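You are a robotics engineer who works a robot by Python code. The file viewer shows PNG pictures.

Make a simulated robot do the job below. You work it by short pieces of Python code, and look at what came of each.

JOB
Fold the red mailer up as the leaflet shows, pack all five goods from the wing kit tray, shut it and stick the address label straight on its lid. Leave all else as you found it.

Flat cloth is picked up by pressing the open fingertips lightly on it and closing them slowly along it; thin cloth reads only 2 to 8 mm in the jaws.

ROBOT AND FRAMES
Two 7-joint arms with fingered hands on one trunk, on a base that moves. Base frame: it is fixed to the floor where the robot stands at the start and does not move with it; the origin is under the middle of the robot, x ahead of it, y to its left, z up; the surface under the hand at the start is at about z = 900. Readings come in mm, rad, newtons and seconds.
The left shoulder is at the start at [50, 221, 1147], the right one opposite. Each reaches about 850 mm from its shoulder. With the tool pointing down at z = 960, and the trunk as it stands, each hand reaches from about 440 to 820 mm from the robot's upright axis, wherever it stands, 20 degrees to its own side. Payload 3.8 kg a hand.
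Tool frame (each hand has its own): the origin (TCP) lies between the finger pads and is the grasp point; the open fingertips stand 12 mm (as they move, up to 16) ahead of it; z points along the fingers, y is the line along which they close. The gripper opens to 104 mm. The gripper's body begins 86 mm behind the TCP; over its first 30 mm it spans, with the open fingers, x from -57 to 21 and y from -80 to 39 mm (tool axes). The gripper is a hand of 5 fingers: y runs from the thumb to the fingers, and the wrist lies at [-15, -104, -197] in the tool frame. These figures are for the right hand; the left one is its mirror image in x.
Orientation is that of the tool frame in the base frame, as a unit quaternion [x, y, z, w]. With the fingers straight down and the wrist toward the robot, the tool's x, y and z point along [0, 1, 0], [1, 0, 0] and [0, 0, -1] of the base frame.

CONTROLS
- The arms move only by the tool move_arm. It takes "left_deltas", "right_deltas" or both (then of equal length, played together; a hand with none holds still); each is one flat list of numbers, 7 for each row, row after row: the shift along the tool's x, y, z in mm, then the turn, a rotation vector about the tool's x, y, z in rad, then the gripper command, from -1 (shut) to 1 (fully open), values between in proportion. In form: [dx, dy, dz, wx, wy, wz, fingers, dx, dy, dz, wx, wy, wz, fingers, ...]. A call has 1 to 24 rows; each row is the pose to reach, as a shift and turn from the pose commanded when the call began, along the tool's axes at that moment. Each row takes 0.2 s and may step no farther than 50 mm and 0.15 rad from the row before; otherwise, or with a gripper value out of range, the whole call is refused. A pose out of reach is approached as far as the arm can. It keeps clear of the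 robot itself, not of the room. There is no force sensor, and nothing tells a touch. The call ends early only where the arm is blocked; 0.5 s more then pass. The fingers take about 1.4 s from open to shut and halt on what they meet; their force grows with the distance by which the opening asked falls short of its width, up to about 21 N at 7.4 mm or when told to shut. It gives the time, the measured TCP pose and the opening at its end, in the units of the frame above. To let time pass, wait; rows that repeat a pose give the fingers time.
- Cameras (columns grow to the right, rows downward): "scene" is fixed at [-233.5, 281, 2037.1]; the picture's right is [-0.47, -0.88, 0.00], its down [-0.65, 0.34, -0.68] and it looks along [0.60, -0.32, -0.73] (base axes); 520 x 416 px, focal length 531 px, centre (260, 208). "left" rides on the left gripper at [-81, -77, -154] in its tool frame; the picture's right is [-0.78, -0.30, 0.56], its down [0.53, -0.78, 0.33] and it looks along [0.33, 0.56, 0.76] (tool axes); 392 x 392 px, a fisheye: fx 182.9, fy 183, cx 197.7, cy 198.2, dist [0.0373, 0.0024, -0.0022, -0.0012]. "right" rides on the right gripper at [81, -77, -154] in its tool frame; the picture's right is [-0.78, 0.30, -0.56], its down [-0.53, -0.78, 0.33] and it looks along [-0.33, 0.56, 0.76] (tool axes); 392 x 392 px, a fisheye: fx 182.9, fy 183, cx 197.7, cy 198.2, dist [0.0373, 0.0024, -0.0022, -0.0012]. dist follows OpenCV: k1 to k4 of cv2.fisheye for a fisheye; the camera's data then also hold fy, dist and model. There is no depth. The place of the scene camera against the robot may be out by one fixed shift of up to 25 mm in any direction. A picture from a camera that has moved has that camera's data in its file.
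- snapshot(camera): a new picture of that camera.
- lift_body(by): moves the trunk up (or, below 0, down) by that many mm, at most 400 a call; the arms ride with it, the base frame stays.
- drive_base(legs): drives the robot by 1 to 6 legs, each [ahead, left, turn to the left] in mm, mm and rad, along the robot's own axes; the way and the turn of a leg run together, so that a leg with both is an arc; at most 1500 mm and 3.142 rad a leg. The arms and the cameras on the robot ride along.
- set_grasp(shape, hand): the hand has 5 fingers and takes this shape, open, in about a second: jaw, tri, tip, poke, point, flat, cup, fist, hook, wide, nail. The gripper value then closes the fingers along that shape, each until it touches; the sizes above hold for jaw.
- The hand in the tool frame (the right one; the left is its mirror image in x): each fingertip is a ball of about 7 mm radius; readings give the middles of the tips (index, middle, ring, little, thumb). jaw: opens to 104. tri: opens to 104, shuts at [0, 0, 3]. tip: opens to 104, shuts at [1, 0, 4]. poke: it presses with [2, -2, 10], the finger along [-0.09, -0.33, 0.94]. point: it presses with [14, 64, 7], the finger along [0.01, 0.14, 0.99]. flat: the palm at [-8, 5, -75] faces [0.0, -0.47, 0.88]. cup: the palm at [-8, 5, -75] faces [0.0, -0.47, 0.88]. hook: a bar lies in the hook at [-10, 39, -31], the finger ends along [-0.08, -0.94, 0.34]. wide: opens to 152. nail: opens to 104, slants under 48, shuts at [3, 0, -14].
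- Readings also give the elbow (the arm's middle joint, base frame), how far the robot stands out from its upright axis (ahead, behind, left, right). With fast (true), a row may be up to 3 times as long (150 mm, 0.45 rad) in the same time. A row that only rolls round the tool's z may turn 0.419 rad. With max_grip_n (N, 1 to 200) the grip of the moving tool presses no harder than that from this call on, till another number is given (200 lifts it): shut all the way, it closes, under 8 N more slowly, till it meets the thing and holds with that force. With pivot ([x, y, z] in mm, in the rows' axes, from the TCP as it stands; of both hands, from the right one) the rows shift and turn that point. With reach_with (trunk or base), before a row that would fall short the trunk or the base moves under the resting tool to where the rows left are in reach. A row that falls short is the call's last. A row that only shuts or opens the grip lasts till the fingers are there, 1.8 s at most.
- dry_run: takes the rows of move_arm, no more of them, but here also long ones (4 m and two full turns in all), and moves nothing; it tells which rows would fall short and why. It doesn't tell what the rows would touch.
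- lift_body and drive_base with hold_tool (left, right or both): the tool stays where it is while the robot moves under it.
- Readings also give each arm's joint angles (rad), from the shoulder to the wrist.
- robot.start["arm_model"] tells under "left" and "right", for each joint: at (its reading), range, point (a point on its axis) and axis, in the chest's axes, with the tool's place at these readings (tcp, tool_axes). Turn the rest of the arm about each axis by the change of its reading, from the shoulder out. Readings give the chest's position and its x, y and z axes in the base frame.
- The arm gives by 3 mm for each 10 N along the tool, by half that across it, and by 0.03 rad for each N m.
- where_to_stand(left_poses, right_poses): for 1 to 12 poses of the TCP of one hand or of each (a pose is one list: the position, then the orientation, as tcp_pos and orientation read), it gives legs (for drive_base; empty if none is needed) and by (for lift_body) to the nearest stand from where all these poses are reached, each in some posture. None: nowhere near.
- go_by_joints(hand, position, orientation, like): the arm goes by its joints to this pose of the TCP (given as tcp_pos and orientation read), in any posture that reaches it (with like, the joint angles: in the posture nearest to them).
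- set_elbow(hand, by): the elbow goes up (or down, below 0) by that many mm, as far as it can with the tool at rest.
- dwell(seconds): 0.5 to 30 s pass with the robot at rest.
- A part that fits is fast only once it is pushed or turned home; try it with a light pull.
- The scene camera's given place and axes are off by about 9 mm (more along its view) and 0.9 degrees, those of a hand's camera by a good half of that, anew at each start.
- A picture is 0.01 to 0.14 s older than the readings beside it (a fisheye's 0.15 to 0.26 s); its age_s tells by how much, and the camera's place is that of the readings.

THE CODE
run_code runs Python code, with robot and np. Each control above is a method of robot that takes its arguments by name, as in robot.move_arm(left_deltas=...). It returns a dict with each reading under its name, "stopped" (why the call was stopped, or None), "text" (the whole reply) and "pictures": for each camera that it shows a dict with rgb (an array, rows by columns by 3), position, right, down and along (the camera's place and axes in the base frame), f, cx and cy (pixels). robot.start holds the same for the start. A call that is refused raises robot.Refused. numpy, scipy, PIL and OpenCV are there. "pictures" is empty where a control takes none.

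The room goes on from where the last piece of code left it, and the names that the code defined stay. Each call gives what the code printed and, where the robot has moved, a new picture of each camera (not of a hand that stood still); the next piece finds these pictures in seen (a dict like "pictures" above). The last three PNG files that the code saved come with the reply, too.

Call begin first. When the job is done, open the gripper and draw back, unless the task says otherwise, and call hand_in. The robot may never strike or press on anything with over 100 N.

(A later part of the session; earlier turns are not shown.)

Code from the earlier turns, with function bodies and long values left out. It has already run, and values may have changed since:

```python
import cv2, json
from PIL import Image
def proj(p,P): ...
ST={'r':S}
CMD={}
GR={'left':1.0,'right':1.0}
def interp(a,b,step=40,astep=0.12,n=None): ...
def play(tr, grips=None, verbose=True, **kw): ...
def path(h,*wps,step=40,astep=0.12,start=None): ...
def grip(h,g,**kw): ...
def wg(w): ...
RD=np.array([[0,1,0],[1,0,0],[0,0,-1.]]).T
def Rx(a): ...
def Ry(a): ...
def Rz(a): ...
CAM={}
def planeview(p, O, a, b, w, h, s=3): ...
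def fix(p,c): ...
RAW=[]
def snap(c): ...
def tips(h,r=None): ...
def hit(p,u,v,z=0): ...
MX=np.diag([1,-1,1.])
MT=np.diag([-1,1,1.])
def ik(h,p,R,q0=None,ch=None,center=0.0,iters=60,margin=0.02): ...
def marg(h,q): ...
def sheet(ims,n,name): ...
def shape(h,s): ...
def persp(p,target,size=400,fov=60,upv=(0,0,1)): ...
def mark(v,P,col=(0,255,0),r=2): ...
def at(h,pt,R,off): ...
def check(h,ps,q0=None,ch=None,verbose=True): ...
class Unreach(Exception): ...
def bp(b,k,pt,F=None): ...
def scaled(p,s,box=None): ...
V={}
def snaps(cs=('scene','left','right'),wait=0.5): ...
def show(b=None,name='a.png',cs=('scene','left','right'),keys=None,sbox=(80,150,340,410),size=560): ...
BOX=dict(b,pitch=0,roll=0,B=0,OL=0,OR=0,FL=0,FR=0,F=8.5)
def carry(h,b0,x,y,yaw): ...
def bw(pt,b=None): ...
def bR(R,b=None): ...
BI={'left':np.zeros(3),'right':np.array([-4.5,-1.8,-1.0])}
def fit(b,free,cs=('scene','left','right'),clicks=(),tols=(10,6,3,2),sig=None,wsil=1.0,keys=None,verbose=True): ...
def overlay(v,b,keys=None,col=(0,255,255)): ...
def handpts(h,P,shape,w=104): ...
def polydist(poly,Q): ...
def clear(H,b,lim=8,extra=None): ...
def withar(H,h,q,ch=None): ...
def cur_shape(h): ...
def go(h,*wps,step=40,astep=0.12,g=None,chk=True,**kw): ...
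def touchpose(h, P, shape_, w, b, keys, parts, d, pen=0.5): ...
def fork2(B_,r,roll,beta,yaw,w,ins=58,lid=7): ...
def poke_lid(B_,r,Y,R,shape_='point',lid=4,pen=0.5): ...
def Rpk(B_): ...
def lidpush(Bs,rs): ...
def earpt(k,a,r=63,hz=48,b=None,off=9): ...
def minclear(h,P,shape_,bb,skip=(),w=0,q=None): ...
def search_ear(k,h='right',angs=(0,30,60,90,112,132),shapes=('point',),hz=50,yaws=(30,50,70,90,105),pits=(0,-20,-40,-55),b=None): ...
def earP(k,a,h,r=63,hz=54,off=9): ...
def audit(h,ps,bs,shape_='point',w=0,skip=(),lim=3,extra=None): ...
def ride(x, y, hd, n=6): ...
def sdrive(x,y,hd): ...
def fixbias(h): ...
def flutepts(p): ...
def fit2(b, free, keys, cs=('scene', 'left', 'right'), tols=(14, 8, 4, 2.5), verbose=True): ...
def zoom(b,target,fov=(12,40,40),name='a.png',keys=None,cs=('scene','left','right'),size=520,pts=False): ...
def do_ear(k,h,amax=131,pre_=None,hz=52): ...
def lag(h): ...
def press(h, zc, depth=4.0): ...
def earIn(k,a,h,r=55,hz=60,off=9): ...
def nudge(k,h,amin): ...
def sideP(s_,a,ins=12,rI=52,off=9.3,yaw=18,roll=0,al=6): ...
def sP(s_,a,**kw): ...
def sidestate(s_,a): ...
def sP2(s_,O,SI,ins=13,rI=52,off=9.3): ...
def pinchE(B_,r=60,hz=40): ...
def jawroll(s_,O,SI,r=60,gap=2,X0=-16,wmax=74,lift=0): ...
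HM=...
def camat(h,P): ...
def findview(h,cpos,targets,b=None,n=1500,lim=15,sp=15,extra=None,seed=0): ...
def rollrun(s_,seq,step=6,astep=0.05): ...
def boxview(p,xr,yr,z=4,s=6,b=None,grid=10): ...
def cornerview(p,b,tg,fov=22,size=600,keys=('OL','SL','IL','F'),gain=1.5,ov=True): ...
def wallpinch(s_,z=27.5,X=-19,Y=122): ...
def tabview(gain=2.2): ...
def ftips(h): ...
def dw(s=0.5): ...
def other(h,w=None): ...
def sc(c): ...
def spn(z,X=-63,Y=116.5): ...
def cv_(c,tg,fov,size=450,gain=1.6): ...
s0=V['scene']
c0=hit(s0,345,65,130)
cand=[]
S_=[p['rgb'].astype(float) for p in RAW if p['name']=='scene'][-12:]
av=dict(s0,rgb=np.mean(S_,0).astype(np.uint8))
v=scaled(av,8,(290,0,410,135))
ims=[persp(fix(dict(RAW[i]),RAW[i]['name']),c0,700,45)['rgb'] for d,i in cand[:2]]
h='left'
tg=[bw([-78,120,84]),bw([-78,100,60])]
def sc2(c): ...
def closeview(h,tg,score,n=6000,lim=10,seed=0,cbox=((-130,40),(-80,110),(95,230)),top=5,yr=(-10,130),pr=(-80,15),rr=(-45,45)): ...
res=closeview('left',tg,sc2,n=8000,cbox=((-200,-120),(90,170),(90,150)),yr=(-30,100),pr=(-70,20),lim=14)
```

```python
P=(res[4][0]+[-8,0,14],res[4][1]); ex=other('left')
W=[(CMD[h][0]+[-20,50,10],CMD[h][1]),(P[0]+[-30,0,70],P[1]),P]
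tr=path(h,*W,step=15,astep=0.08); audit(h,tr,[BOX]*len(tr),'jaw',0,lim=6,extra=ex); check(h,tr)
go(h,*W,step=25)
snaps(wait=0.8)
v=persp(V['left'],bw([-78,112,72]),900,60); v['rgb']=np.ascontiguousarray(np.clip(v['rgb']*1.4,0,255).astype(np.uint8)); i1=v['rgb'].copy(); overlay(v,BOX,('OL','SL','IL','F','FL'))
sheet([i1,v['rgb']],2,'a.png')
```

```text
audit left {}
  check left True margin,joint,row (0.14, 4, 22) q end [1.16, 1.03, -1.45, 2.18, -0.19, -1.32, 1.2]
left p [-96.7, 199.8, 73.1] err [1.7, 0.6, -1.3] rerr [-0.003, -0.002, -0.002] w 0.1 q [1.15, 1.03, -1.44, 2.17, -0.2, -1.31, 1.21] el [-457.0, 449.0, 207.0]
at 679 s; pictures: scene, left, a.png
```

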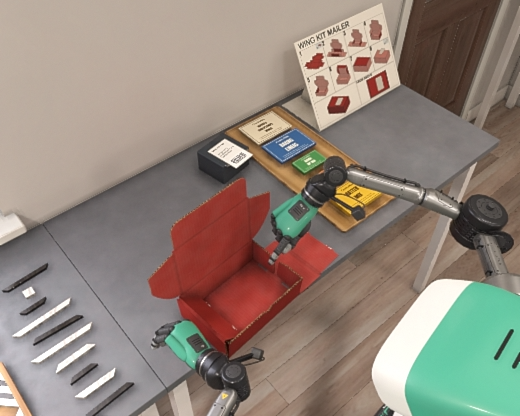

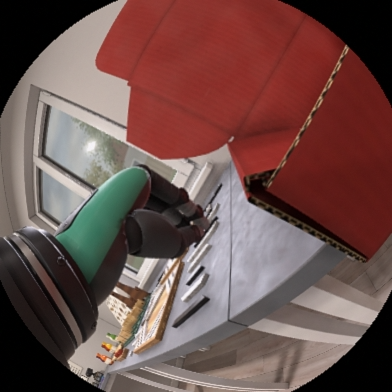

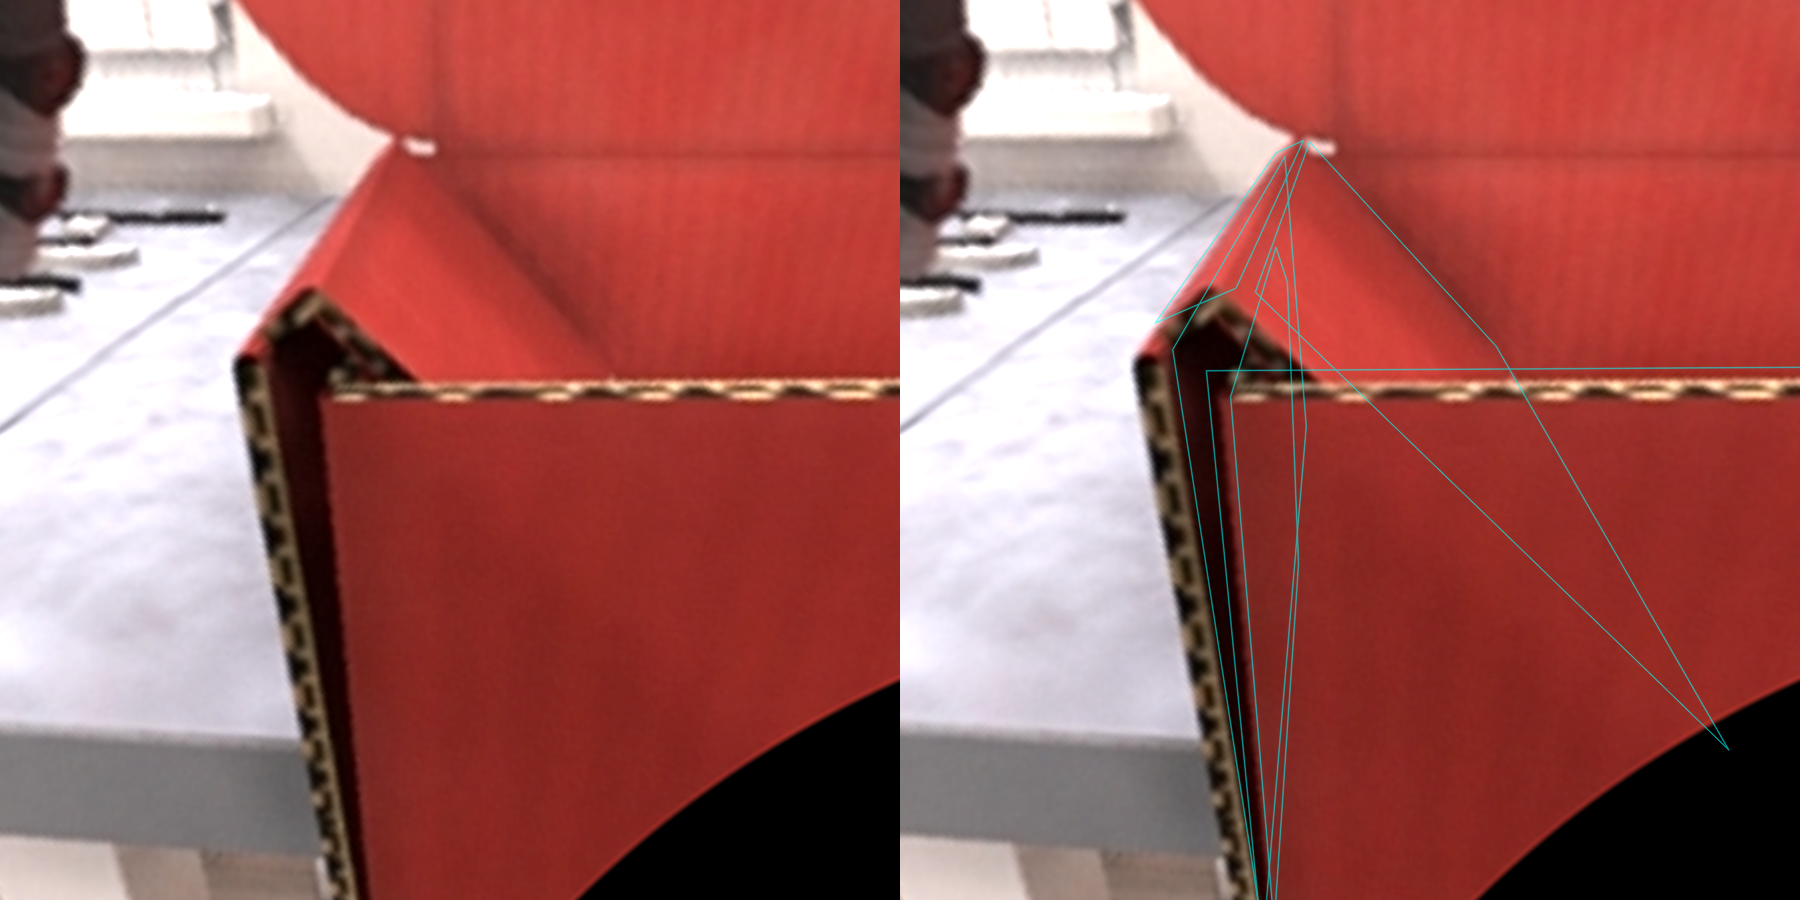

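```python
def profview(p,X,yr=(100,135),zr=(65,95),s=24,b=None,gain=1.6,grid=5):
    b=b or BOX; R=Rz(b['yaw']); O=R@np.array([X,yr[1],0])+[b['x'],b['y'],zr[1]]
    im=np.ascontiguousarray(planeview(p,O,R@[0,-1,0],[0,0,-1],yr[1]-yr[0],zr[1]-zr[0],s)); im=np.clip(im.astype(float)*gain,0,255).astype(np.uint8)
    for y in range(int(np.ceil(yr[0]/grid))*grid,int(yr[1])+1,grid):
        for z in range(int(np.ceil(zr[0]/grid))*grid,int(zr[1])+1,grid):
            u,v=int((yr[1]-y)*s),int((zr[1]-z)*s); cv2.circle(im,(u,v),1,(0,255,255),-1)
            cv2.putText(im,str(z),(2,v+4),0,0.4,(0,160,255),1)
        cv2.putText(im,str(y),(u-12,12),0,0.4,(0,160,255),1)
    return im
print(V['left']['position'])
Image.fromarray(np.hstack([profview(V['left'],-78),profview(V['left'],-82)])).save('a.png')
b=fit(BOX,['x','y','yaw','z','F','B','lid','OL'])
```

```text
[-250.02   84.12  105.15]
{'x': -95.6, 'y': -15.8, 'yaw': 5.4, 'z': 4.5, 'F': 82.5, 'B': 85.0, 'lid': 3.0, 'OL': 86.0} {'scene': (326, 1490), 'left': (473, 796), 'right': (556, 645)}
at 679 s; pictures: a.png
```

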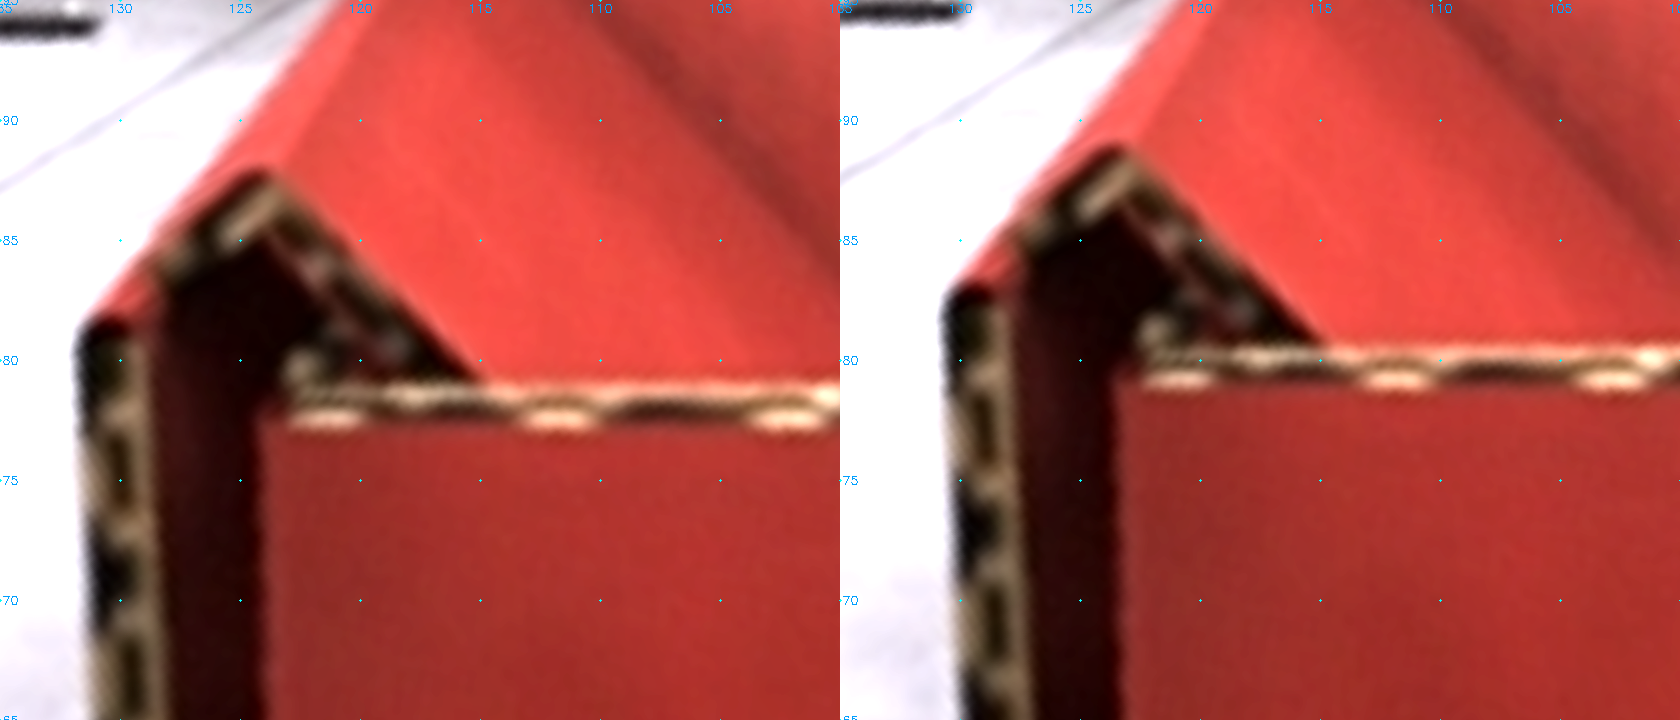

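```python
BOX.update(x=-95.3,y=-15.5,yaw=5.4,z=2.5,F=83,B=85,OL=86,SL=57,IL=82)
h='right'; ex=other('right')
Rs=bR(Rz(85)@Ry(-12)@Rx(-5)@RD)
def spn(z,X=-15,Y=123.5): return at('right',bw([X,Y,z])-BI['right'],Rs,'point')
W=[(spn(140)[0]+[0,-60,0],Rs),spn(120),spn(104)]
tr=path(h,*W,step=15); audit(h,tr,[BOX]*len(tr),lim=4,extra=ex)
go(h,*W[:2],step=25); fixbias(h); go(h,spn(101),step=8); dw()
snaps(wait=0)
t=tips('right')[0]; print(t,bw([-15,123.5,101]))
v=persp(V['left'],bw([-78,118,84]),700,50); mark(v,t[None],(0,255,0),4); mark(v,bw([-15,124,88])[None],(0,255,255),3)
sheet([v['rgb'],persp(V['right'],bw([-15,120,84]),700,50)['rgb']],2,'a.png')
```

```text
audit right {'index-SL': 7.1, 'index-IL': 7.1}
right p [-108.1, 44.2, 107.1] err [-1.9, 1.8, -0.5] rerr [0.003, 0.0, 0.001] w 0.0 q [1.49, 0.45, -1.34, 1.35, 1.93, -1.0, -0.87] el [-342.0, -330.0, 246.0]
  bias right [-2.18  2.31  0.24]
right p [-105.3, 44.1, 89.4] err [0.2, 2.2, 0.6] rerr [0.003, 0.0, 0.001] w 0.0 q [1.46, 0.44, -1.34, 1.34, 1.92, -0.99, -0.9] el [-343.0, -326.0, 235.0]
[-118.81  105.97  100.8 ] [-121.86  106.04  101.  ]
at 683 s; pictures: scene, right, a.png
```

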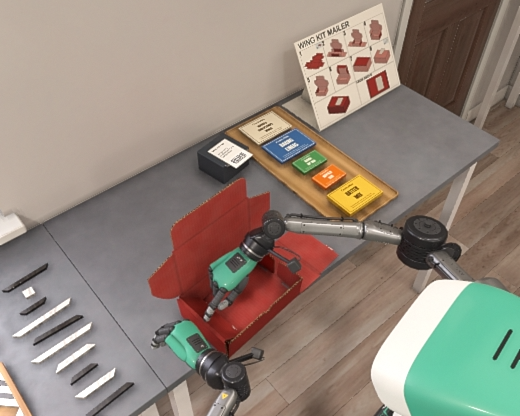

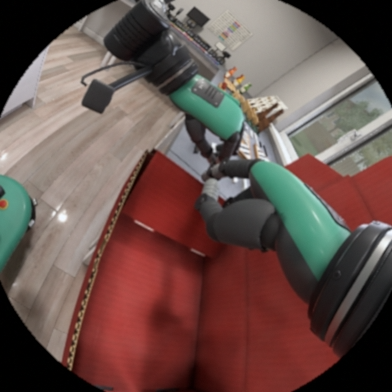

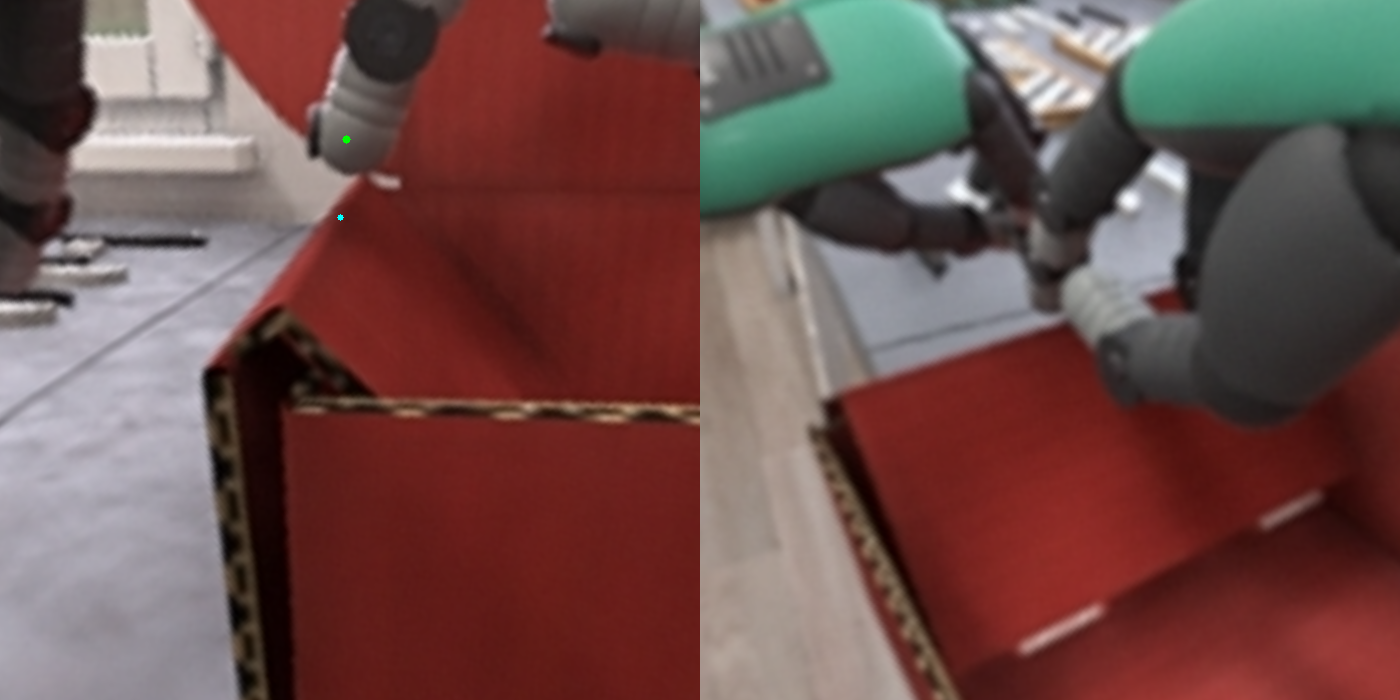

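```python
def pv2(): 
    a=np.clip(persp(snap('left'),bw([-78,116,82]),450,36)['rgb']*1.5,0,255).astype(np.uint8)
    c=np.clip(persp(snap('right'),bw([-10,105,40]),450,55)['rgb']*1.3,0,255).astype(np.uint8)
    return a,c
A_=[];C_=[]
for z,Y in ((95,123.5),(92,121.5),(89,119.5),(86,118.5)):
    play({'right':interp(CMD['right'],spn(z,Y=Y),2)},verbose=False); dw()
    print(z,np.round(lag('right'),1),np.round(tips('right')[0],1)); a,c=pv2(); A_.append(a); C_.append(c)
sheet(A_+C_,4,'a.png')
```

```text
95 [0.6 2.1 2. ] [-118.7  105.9   96.5]
92 [-0.1  0.6  1.7] [-119.2  102.4   93.2]
89 [-0.7  1.5  2.1] [-120.1  100.9   90.8]
86 [-0.5  2.2  4.7] [-120.7  100.8   91.2]
at 690 s; pictures: scene, right, a.png
```

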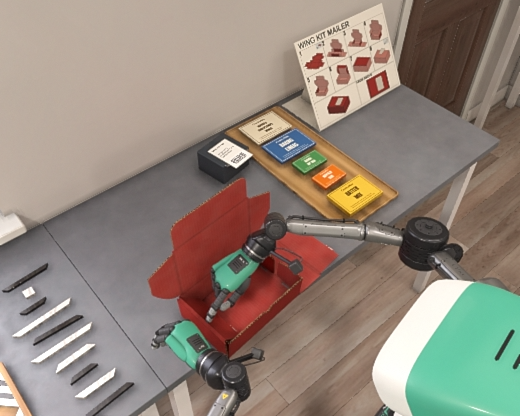

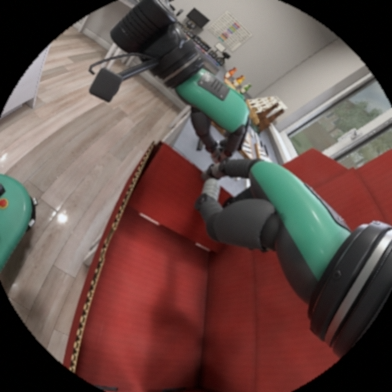

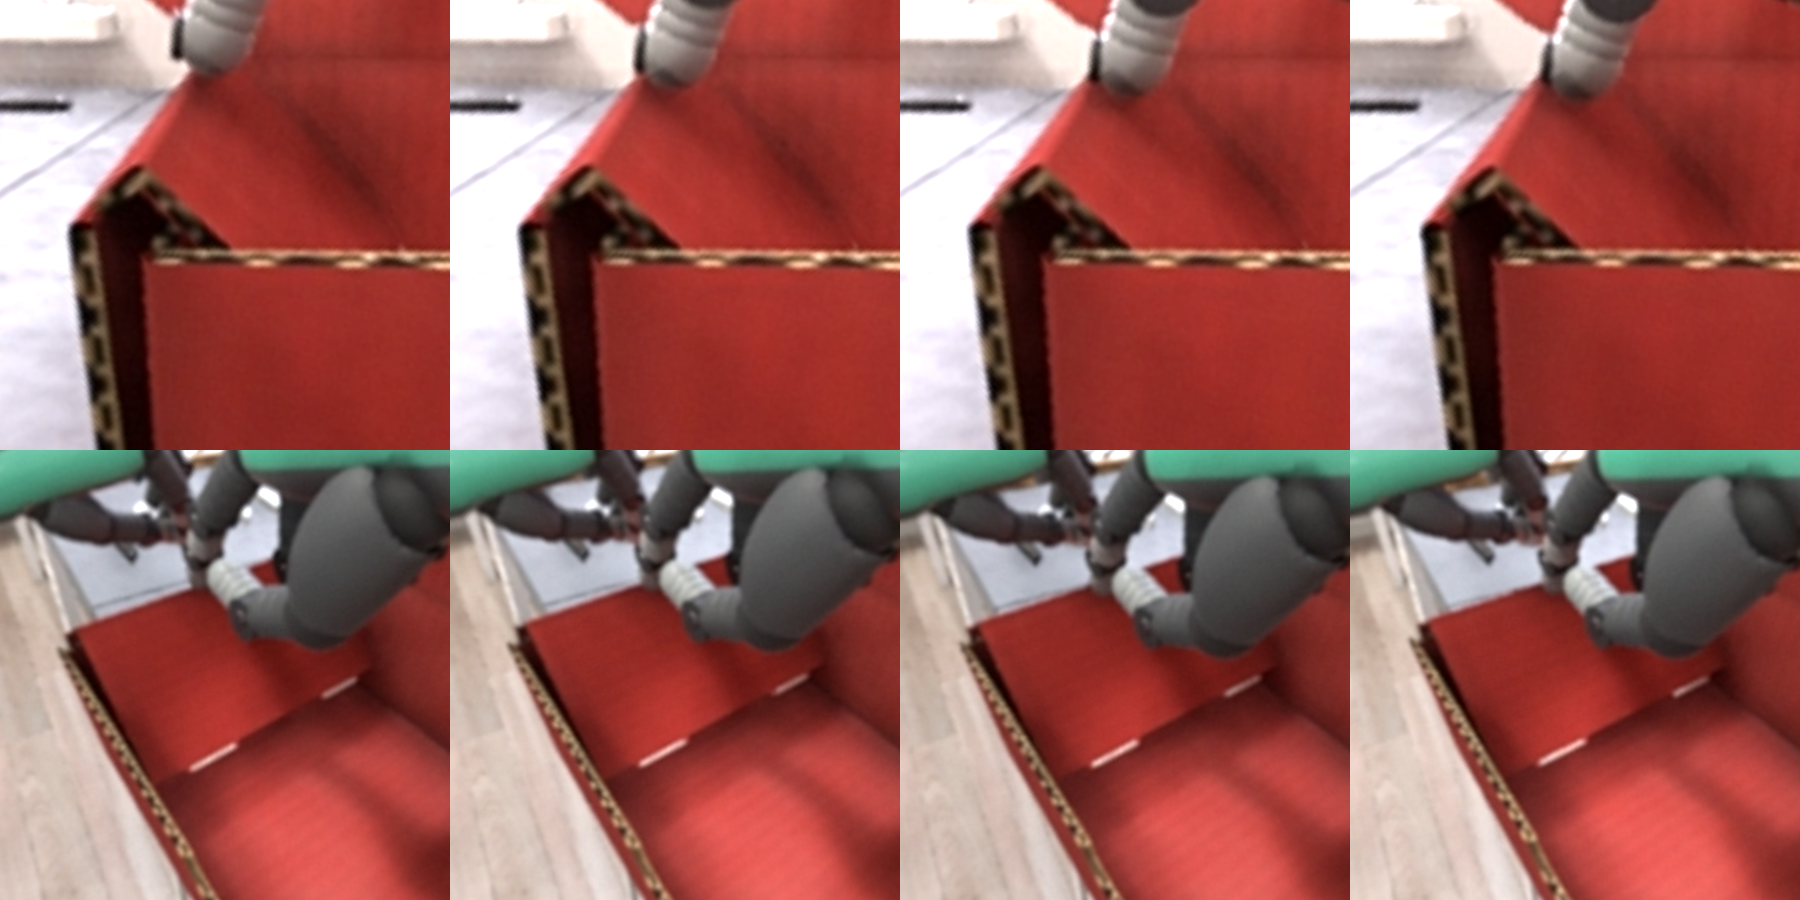

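```python
h='right'
play({h:interp(CMD[h],spn(110,Y=118),4)},verbose=False)
go(h,CMD[h][0]+[-10,-50,75],step=20)
shape(h,'jaw'); dw(1.0); grip(h,wg(70))
def thumbroll(tot,gap=1,r=60,X=-10,dz=0,O=90):
    bb=dict(BOX,OL=O,SL=(tot-O)/2-8,IL=(tot-O)/2+8)
    c=bp(dict(bb,x=0,y=0,yaw=0),'IL',(X,214+r,-8.7))+[0,1.5,0]; yf=125.5+1.4+7.3+gap
    w=max(yf-c[1]-15,0); p=np.array([X,(yf+c[1])/2+0.5,c[2]+3+dz])
    return (bw(p)-BI['right']*[1,1,0],bR(Rz(90)@RD)),w,bb
ex=other('right')
for tot,gp in ((215,8),(225,4),(240,2),(255,1),(265,0),(271,0)):
    P,w,bb=thumbroll(tot,gp); q,e,er=ik(h,*P); print(tot,np.round(P[0],1),round(w,1),round(marg(h,q),2),{k:v for k,v in clear(withar(handpts(h,(P[0]+BI[h],P[1]),'jaw',w),h,q),bb,6,ex).items()})
```

```text
right p [-114.3, -12.4, 173.3] err [0.7, 1.2, 0.5] rerr [0.003, -0.0, 0.005] w 96.0 q [1.57, 0.59, -1.27, 1.43, 2.0, -1.13, -0.85] el [-356.0, -365.0, 273.0]
right p [-114.1, -12.6, 173.1] err [0.9, 0.9, 0.3] rerr [0.003, -0.0, 0.005] w 70.0 q [1.57, 0.59, -1.27, 1.43, 2.01, -1.13, -0.85] el [-356.0, -365.0, 273.0]
215 [-112.9   85.3   63.9] 61.4 0.56 {'middle-other index': 19.6, 'thumb-IL': 0.1}
225 [-113.    85.9   54.3] 52.2 0.56 {'index-FL': 5.9, 'index-OL': 4.2, 'index-SL': 4.2, 'middle-OL': 4.4, 'ring-OL': 5.4, 'little-OL': 4.9, 'thumb-IL': -0.3}
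240 [-113.4   90.2   42. ] 39.6 0.55 {'index-FL': 3.9, 'index-OL': 2.4, 'index-SL': 4.1, 'middle-BL': 5.6, 'middle-OL': 2.4, 'ring-BL': 4.9, 'ring-OL': 3.4, 'little-BL': 5.0, 'little-OL': 3.5, 'thumb-IL': -0.8}
255 [-113.9   96.3   32.9] 25.3 0.52 {'index-FL': 2.9, 'index-OL': 1.4, 'middle-FL': 5.7, 'middle-BL': 4.4, 'middle-OL': 1.4, 'middle-other index': 19.3, 'ring-BL': 3.9, 'ring-OL': 2.4, 'little-BL': 4.7, 'little-OL': 3.2, 'thumb-IL': -1.2}
265 [-114.4  100.7   28.9] 14.5 0.51 {'index-FL': 1.9, 'index-OL': 0.4, 'middle-FL': 4.6, 'middle-BL': 3.3, 'middle-OL': 0.4, 'middle-other index': 17.1, 'ring-BL': 2.9, 'ring-OL': 1.4, 'little-BL': 4.2, 'little-OL': 2.7, 'thumb-IL': -1.5, 'palm-other palm': 20.9}
271 [-114.7  103.8   27.4] 8.3 0.5 {'index-FL': 1.9, 'index-OL': 0.4, 'middle-FL': 4.5, 'middle-BL': 3.2, 'middle-OL': 0.4, 'middle-other index': 15.0, 'ring-BL': 2.9, 'ring-OL': 1.4, 'ring-other index': 20.1, 'little-BL': 4.5, 'little-OL': 3.0, 'thumb-FL': 3.8, 'thumb-OL': 5.3, 'thumb-IL': -1.6, 'palm-other palm': 19.5}
at 697 s; pictures: scene, right
```

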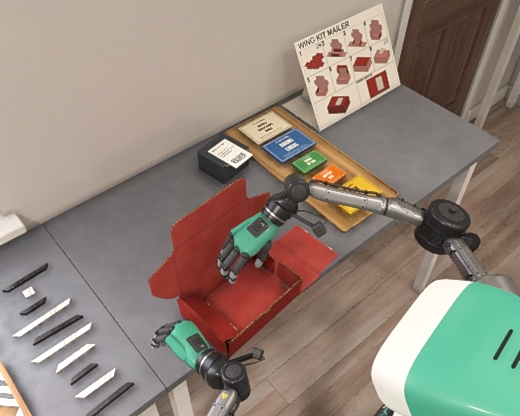

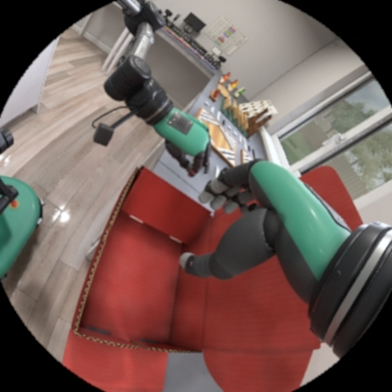

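```python
P,w,bb=thumbroll(213,10)
W=[(P[0]+[0,0,70],P[1]),P]
tr=path(h,*W,step=15); audit(h,tr,[BOX]*len(tr),'jaw',70,lim=1,extra=ex)
go(h,W[0],step=25,g=wg(w+2)); fixbias(h)
P,w,bb=thumbroll(213,10); go(h,P,step=10)
def trun(seq,step=4):
    tr=[];gs=[];cur=CMD[h]; w0=(GR[h]+1)*52
    for tot,gp,dz in seq:
        P,w,bb=thumbroll(tot,gp,dz=dz); L=interp(cur,P,step); tr+=L; gs+=[wg(x) for x in np.linspace(w0,w,len(L)+1)[1:]]; cur=P; w0=w
    if not play({h:tr},{h:gs},verbose=False): raise Unreach('stopped')
    dw(0.8); print(seq[-1],'w %.1f'%w0,ftips(h),np.round(lag(h),1),ST['r'][h+'_width'])
def pv2(): 
    a=np.clip(persp(snap('left'),bw([-78,116,82]),450,36)['rgb']*1.5,0,255).astype(np.uint8)
    c=np.clip(persp(snap('right'),bw([-45,112,10]),450,26)['rgb']*2.0,0,255).astype(np.uint8)
    return a,c
A_=[];C_=[]
for seq in ([(225,4,0),(240,2,0)],[(252,1,0)],[(260,0.5,0)],[(266,0,0)]):
    trun(seq); a,c=pv2(); A_.append(a); C_.append(c)
sheet(A_+C_,4,'a.png')
```

```text
audit right {'index-other palm': 10.5, 'middle-other index': 7.3, 'middle-other palm': 10.9, 'index-other index': 14.9, 'middle-other middle': 20.0, 'ring-other index': 21.0, 'index-OL': 5.8, 'index-SL': 5.8, 'middle-OL': 8.1, 'middle-SL': 9.0, 'ring-OL': 8.8, 'ring-SL': 8.9, 'index-IL': 11.6, 'little-OL': 7.3, 'little-SL': 7.3}
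right p [-113.8, 86.6, 136.2] err [-0.8, 0.8, 0.3] rerr [-0.002, 0.0, 0.002] w 67.6 q [1.65, 0.15, -1.39, 1.04, 1.93, -1.27, -0.84] el [-321.0, -245.0, 291.0]
  bias right [-1.    1.18  0.02]
right p [-116.1, 89.4, 66.8] err [-2.0, 2.4, 0.9] rerr [0.002, -0.002, 0.0] w 67.6 q [1.54, 0.16, -1.43, 1.05, 1.88, -1.17, -0.88] el [-324.0, -246.0, 253.0]
(240, 2, 0) w 39.6 f 22.3 th -23.2 d 45.5 [-0.9  1.5  0.8] 32.1
(252, 1, 0) w 28.2 f 17.3 th -17.4 d 34.7 [-1.1 -0.   0. ] 21.4
(260, 0.5, 0) w 20.0 f 16.9 th -18.1 d 35.0 [-0.5 -0.3  2.2] 21.1
(266, 0, 0) w 13.4 f 11.5 th -11.7 d 23.2 [1.  1.7 1.8] 13.2
at 711 s; pictures: scene, right, a.png
```

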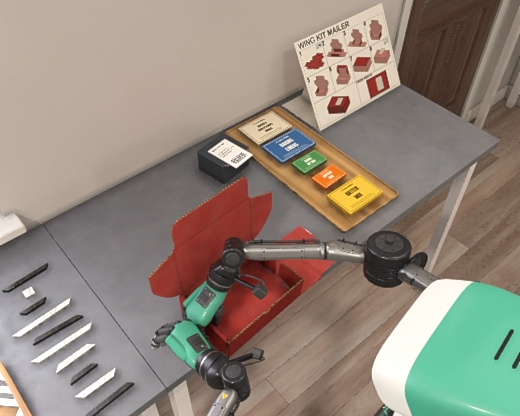

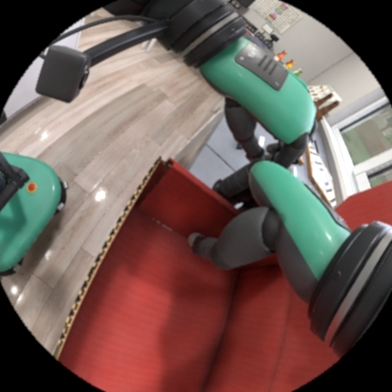

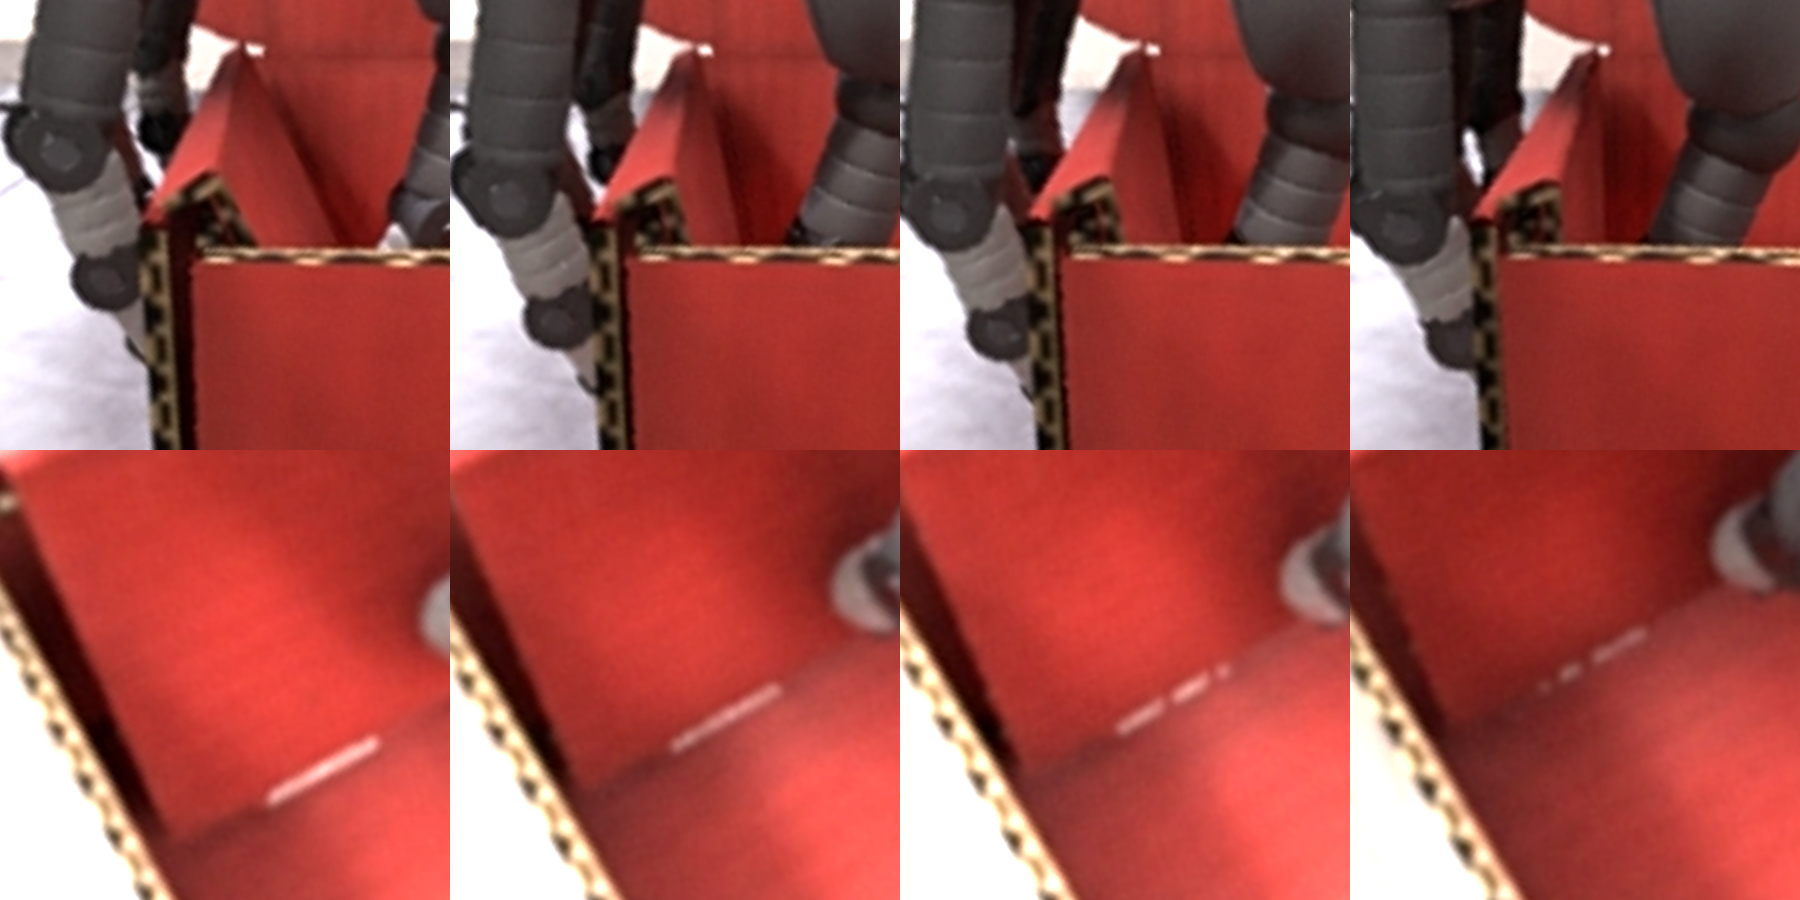

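```python
def pf(): return profview(snap('left'),-78,yr=(105,132),zr=(72,92),s=20,gain=1.8)
def tv(): return np.clip(persp(snap('right'),bw([-45,116,6]),540,18)['rgb']*2.4,0,255).astype(np.uint8)[70:470]
A_=[pf()];C_=[tv()]
P,w,bb=thumbroll(271,0); play({h:[P]},{h:wg(9)},verbose=False); dw(0.8); print(ftips(h),np.round(lag(h),1),ST['r'][h+'_width']); A_.append(pf()); C_.append(tv())
grip(h,-1,verbose=False); dw(0.8); print(ftips(h),np.round(lag(h),1),ST['r'][h+'_width']); A_.append(pf()); C_.append(tv())
sheet(A_+C_,3,'a.png')
```

```text
f 11.0 th -11.2 d 22.2 [0.  0.8 1.4] 11.5
f 10.2 th -9.0 d 19.2 [0.3 0.9 1.2] 6.8
at 715 s; pictures: scene, right, a.png
```

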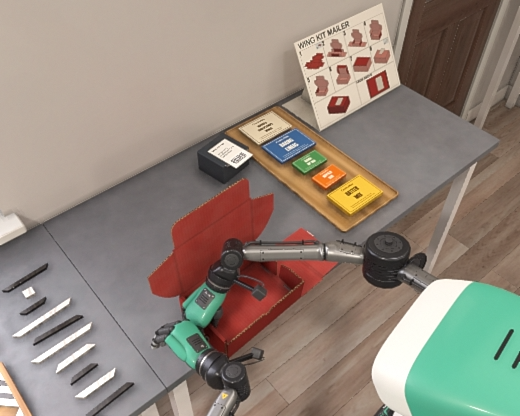

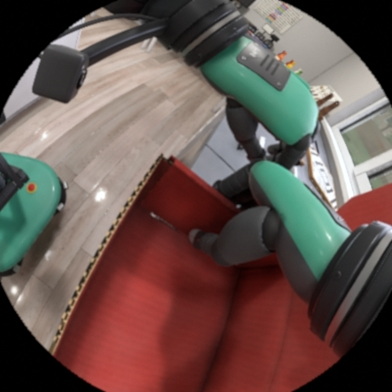

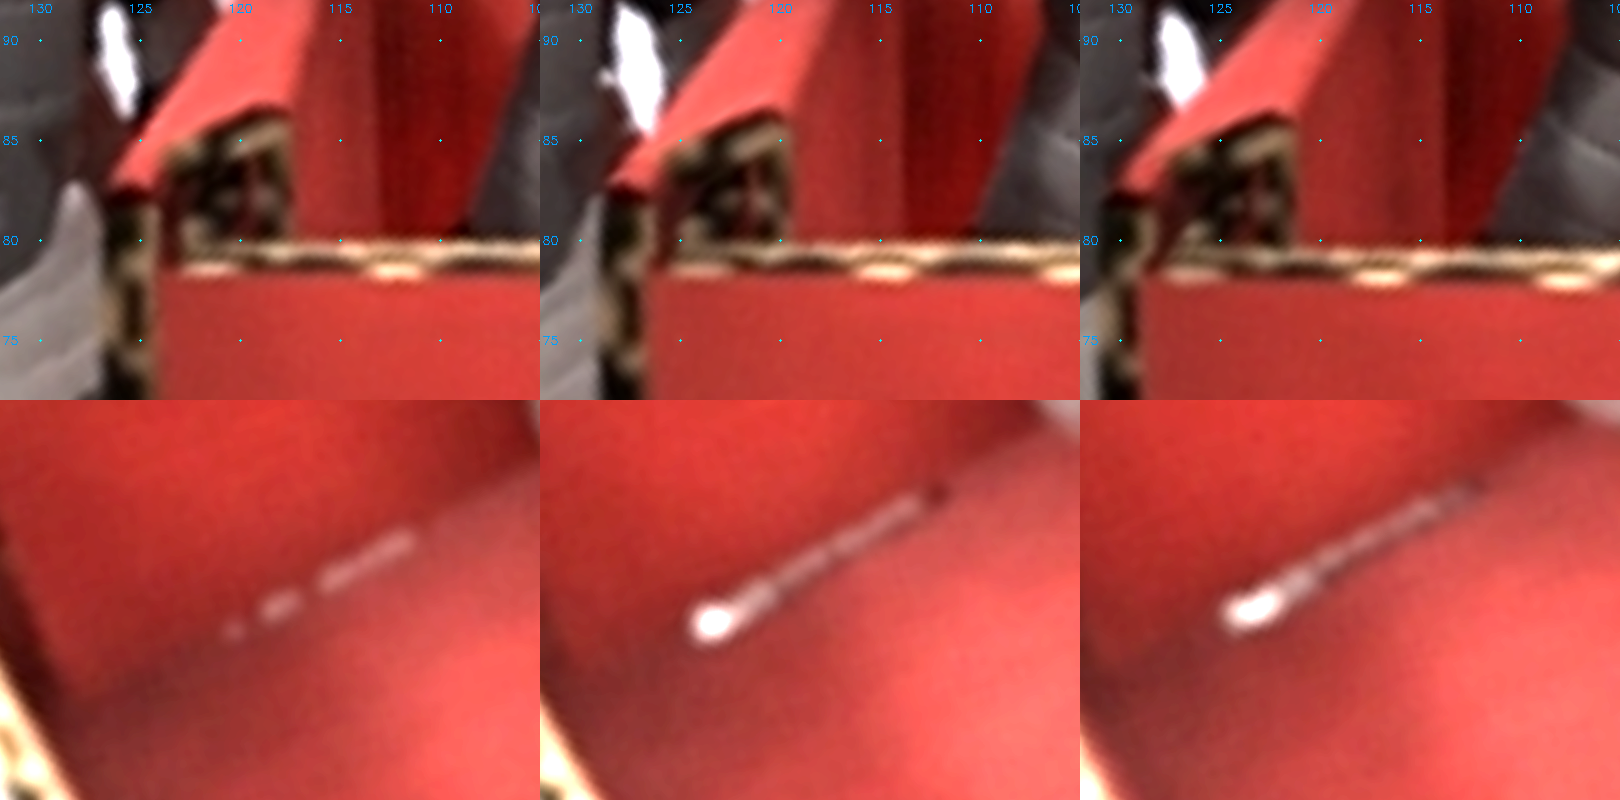

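```python
BOX.update(OL=90,SL=70,IL=110,F=85,B=85)
snaps(wait=0); b=fit(BOX,['x','y','yaw','B','lid']); BOX.update({k:b[k] for k in ('x','y','yaw','B','lid')})
go('left',CMD['left'][0]+[-25,25,50],step=20)
P=carry('right',BOX,-85,-15.5,-2.0); print(P[0],CMD['right'][0])
go('right',P,step=5,astep=0.03); dw()
snaps(wait=0); b=fit(dict(BOX,x=-85,y=-15.5,yaw=-2),['x','y','yaw','F','B','lid']); show(b,'a.png',sbox=(80,140,360,416))
print(ftips('right'))
```

```text
{'x': -99.2, 'y': -15.5, 'yaw': 3.3, 'B': 84.5, 'lid': 3.1} {'scene': (341, 1644), 'left': (483, 866), 'right': (276, 415)}
left p [-121.6, 223.6, 121.0] err [1.8, -0.6, -3.4] rerr [-0.002, 0.0, -0.001] w 0.1 q [1.19, 1.18, -1.36, 2.33, -0.08, -1.31, 1.14] el [-489.0, 472.0, 231.0]
[-90.4 105.9  27.4] [-115.83  104.89   27.4 ]
right p [-90.7, 106.0, 29.7] err [-0.3, 0.1, 2.3] rerr [0.004, 0.004, 0.001] w 6.8 q [1.49, 0.04, -1.46, 0.85, 1.87, -1.1, -0.91] el [-327.0, -213.0, 243.0]
{'x': -87.6, 'y': -14.8, 'yaw': -3.4, 'F': 86.9, 'B': 84.0, 'lid': 3.8} {'scene': (353, 1620), 'left': (293, 730), 'right': (279, 464)}
f 9.7 th -9.0 d 18.7
at 719 s; pictures: scene, right, left, a.png
```

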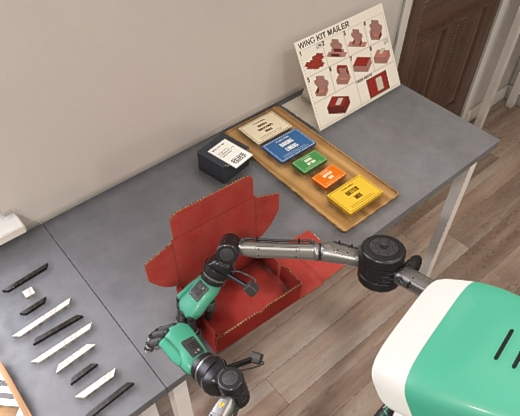

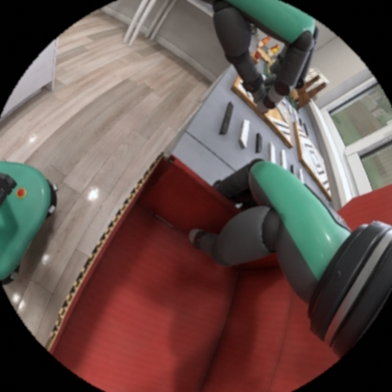

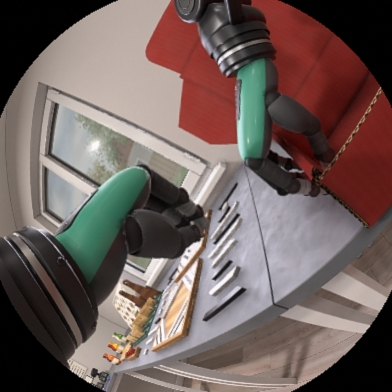

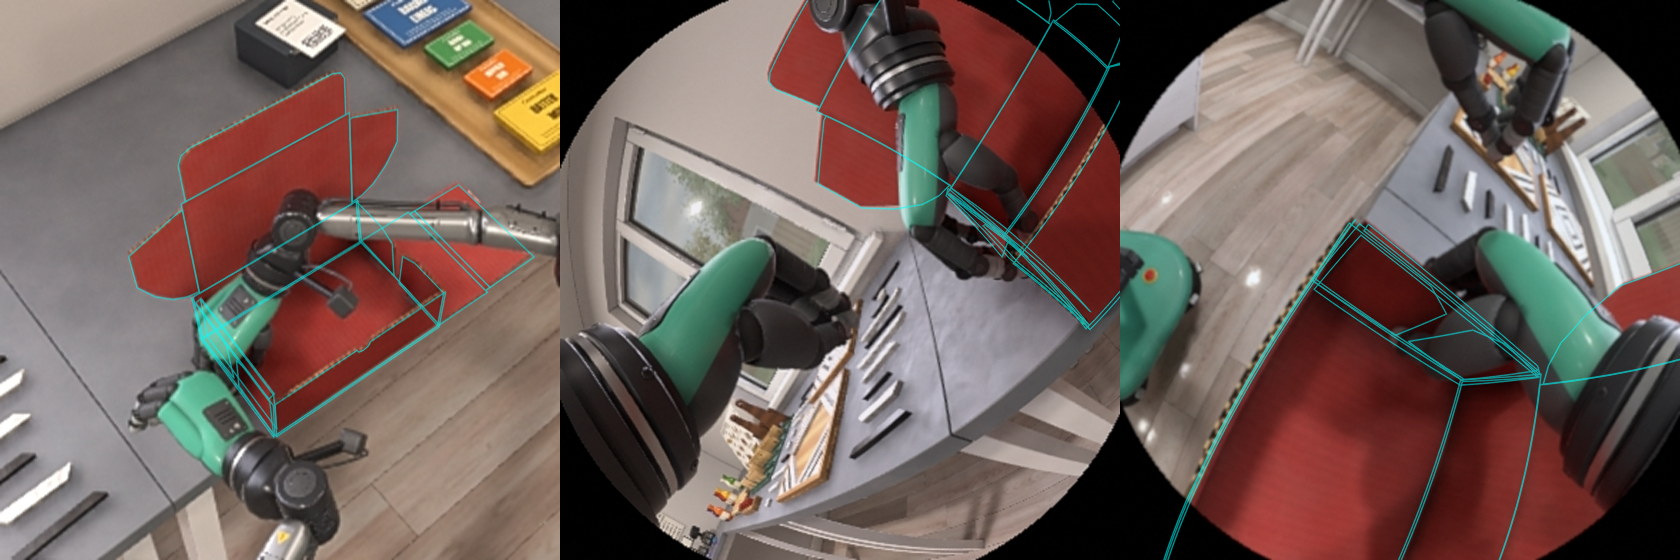

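```python
BOX.update({k:b[k] for k in ('x','y','yaw','B','lid')})
ex=other('left',8); q0=np.array(ST['r']['left_joint angles']); out=[]
for sh,ax in (('point',np.array([0.01,0.14,0.99])),('poke',np.array([-0.09,-0.33,0.94]))):
  for yaw in (30,50,70,90,110):
    for pit in (-35,-25,-15,-5):
      for rol in (-30,-15,0,15,30):
        R0=Rz(yaw)@Ry(pit)@Rx(rol)@RD; tilt=np.degrees(np.arccos(-(R0@ax)[2]/np.linalg.norm(ax)))
        if tilt>36: continue
        R=bR(MX@R0@MT); P=at('left',bw([-60,120,92]),R,sh)
        H=handpts('left',P,sh,0); c=clear(H,BOX,25,ex); c={k:v for k,v in c.items() if not (k.startswith('index-') and 'other' not in k)}
        m=min(list(c.values())+[40])
        if m<8: continue
        q,e,er=ik('left',*P,q0)
        if e>1: continue
        out.append((round(min(m,22)+20*min(marg('left',q),0.4)-tilt*0.3,1),sh,yaw,pit,rol,round(tilt),round(m),round(marg('left',q),2),min(c,key=c.get) if c else ''))
out.sort(reverse=True)
for o in out[:16]: print(o)
```

```text
(np.float64(26.1), 'point', 50, -5, 0, 13, 24, 0.53, 'index-other palm')
(np.float64(24.4), 'point', 30, -5, 0, 13, 26, 0.31, 'index-other palm')
(np.float64(24.2), 'point', 70, -5, -15, 19, 22, 0.59, 'curl-other palm')
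(np.float64(23.9), 'point', 30, -5, 15, 20, 24, 0.45, 'index-other palm')
(np.float64(23.2), 'point', 50, -5, -15, 19, 29, 0.35, 'index-other palm')
(np.float64(23.1), 'point', 50, -15, 0, 23, 28, 0.49, 'index-other palm')
(np.float64(21.9), 'point', 70, -15, -15, 27, 25, 0.59, 'curl-other index')
(np.float64(21.7), 'point', 50, -15, 15, 28, 22, 0.7, 'index-other palm')
(np.float64(21.5), 'point', 30, -15, 15, 28, 23, 0.39, 'thumb-F')
(np.float64(21.3), 'point', 50, -5, 15, 20, 19, 0.73, 'index-other palm')
(np.float64(20.3), 'point', 30, -5, -15, 19, 23, 0.21, 'thumb-F')
(np.float64(20.1), 'point', 70, -5, -30, 32, 31, 0.39, 'curl-other palm')
(np.float64(20.1), 'point', 50, -15, -15, 27, 22, 0.31, 'thumb-F')
(np.float64(20.1), 'point', 50, -25, 0, 33, 23, 0.49, 'thumb-OL')
(np.float64(19.4), 'point', 70, -5, 0, 13, 15, 0.82, 'curl-other index')
(np.float64(19.2), 'point', 70, -25, -15, 36, 27, 0.42, 'curl-other index')
at 719 s; pictures: none, as the robot has not moved
```

```python
h='left'
go(h,CMD[h][0]+[-10,20,50],step=20)
shape(h,'point'); dw(1.0)
Rl=bR(MX@Rz(55)@Ry(-3)@RD@MT)
def spl(z,X=-60,Y=120.5): return at('left',bw([X,Y,z])-BI['left'],Rl,'point')
W=[(spl(150)[0]+[-30,50,0],Rl),(spl(120)[0]+[-8,8,0],Rl),spl(102)]
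tr=path(h,*W,step=15); audit(h,tr,[BOX]*len(tr),lim=4,extra=ex); check(h,tr)
go(h,*W[:2],step=25); fixbias(h); go(h,spl(101),step=8); dw()
snaps(wait=0)
t=tips('left')[0]; print(t,bw([-60,120.5,101]))
ims=[]
for c in ('left','right'):
    v=persp(V[c],bw([-62,120,88]),700,30); v['rgb']=np.ascontiguousarray(np.clip(v['rgb']*1.4,0,255).astype(np.uint8)); mark(v,t[None],(0,255,0),4); mark(v,np.array([[t[0],t[1],86.]]),(0,255,255),3); mark(v,bw([-78,119.5,86])[None],(255,255,0),3); ims.append(v['rgb'])
sheet(ims,2,'a.png')
```

```text
left p [-135.1, 244.8, 173.9] err [-1.7, 0.7, -0.5] rerr [-0.001, -0.001, -0.001] w 0.1 q [1.26, 1.31, -1.27, 2.42, 0.1, -1.29, 1.07] el [-512.0, 489.0, 258.0]
  audit left {'index-other palm': 22.2, 'index-FL': 11.3, 'index-OL': 10.3, 'index-SL': 7.2, 'index-IL': 7.2}
  check left True margin,joint,row (0.09, 4, 0) q end [1.39, 1.16, -1.24, 1.91, 1.71, -1.01, -0.34]
left p [-172.2, 178.2, 115.6] err [-1.2, 0.2, -1.7] rerr [-0.0, 0.004, -0.002] w 0.1 q [1.36, 1.19, -1.18, 1.94, 1.72, -1.04, -0.35] el [-487.0, 476.0, 264.0]
  bias left [-0.05  0.06 -1.06]
left p [-161.7, 170.0, 98.6] err [-0.2, 0.2, -0.2] rerr [0.0, 0.002, -0.002] w 0.1 q [1.33, 1.15, -1.2, 1.9, 1.69, -1.02, -0.35] el [-475.0, 471.0, 259.0]
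[-140.08  109.23  100.8 ] [-140.37  109.05  101.  ]
at 727 s; pictures: scene, left, a.png
```

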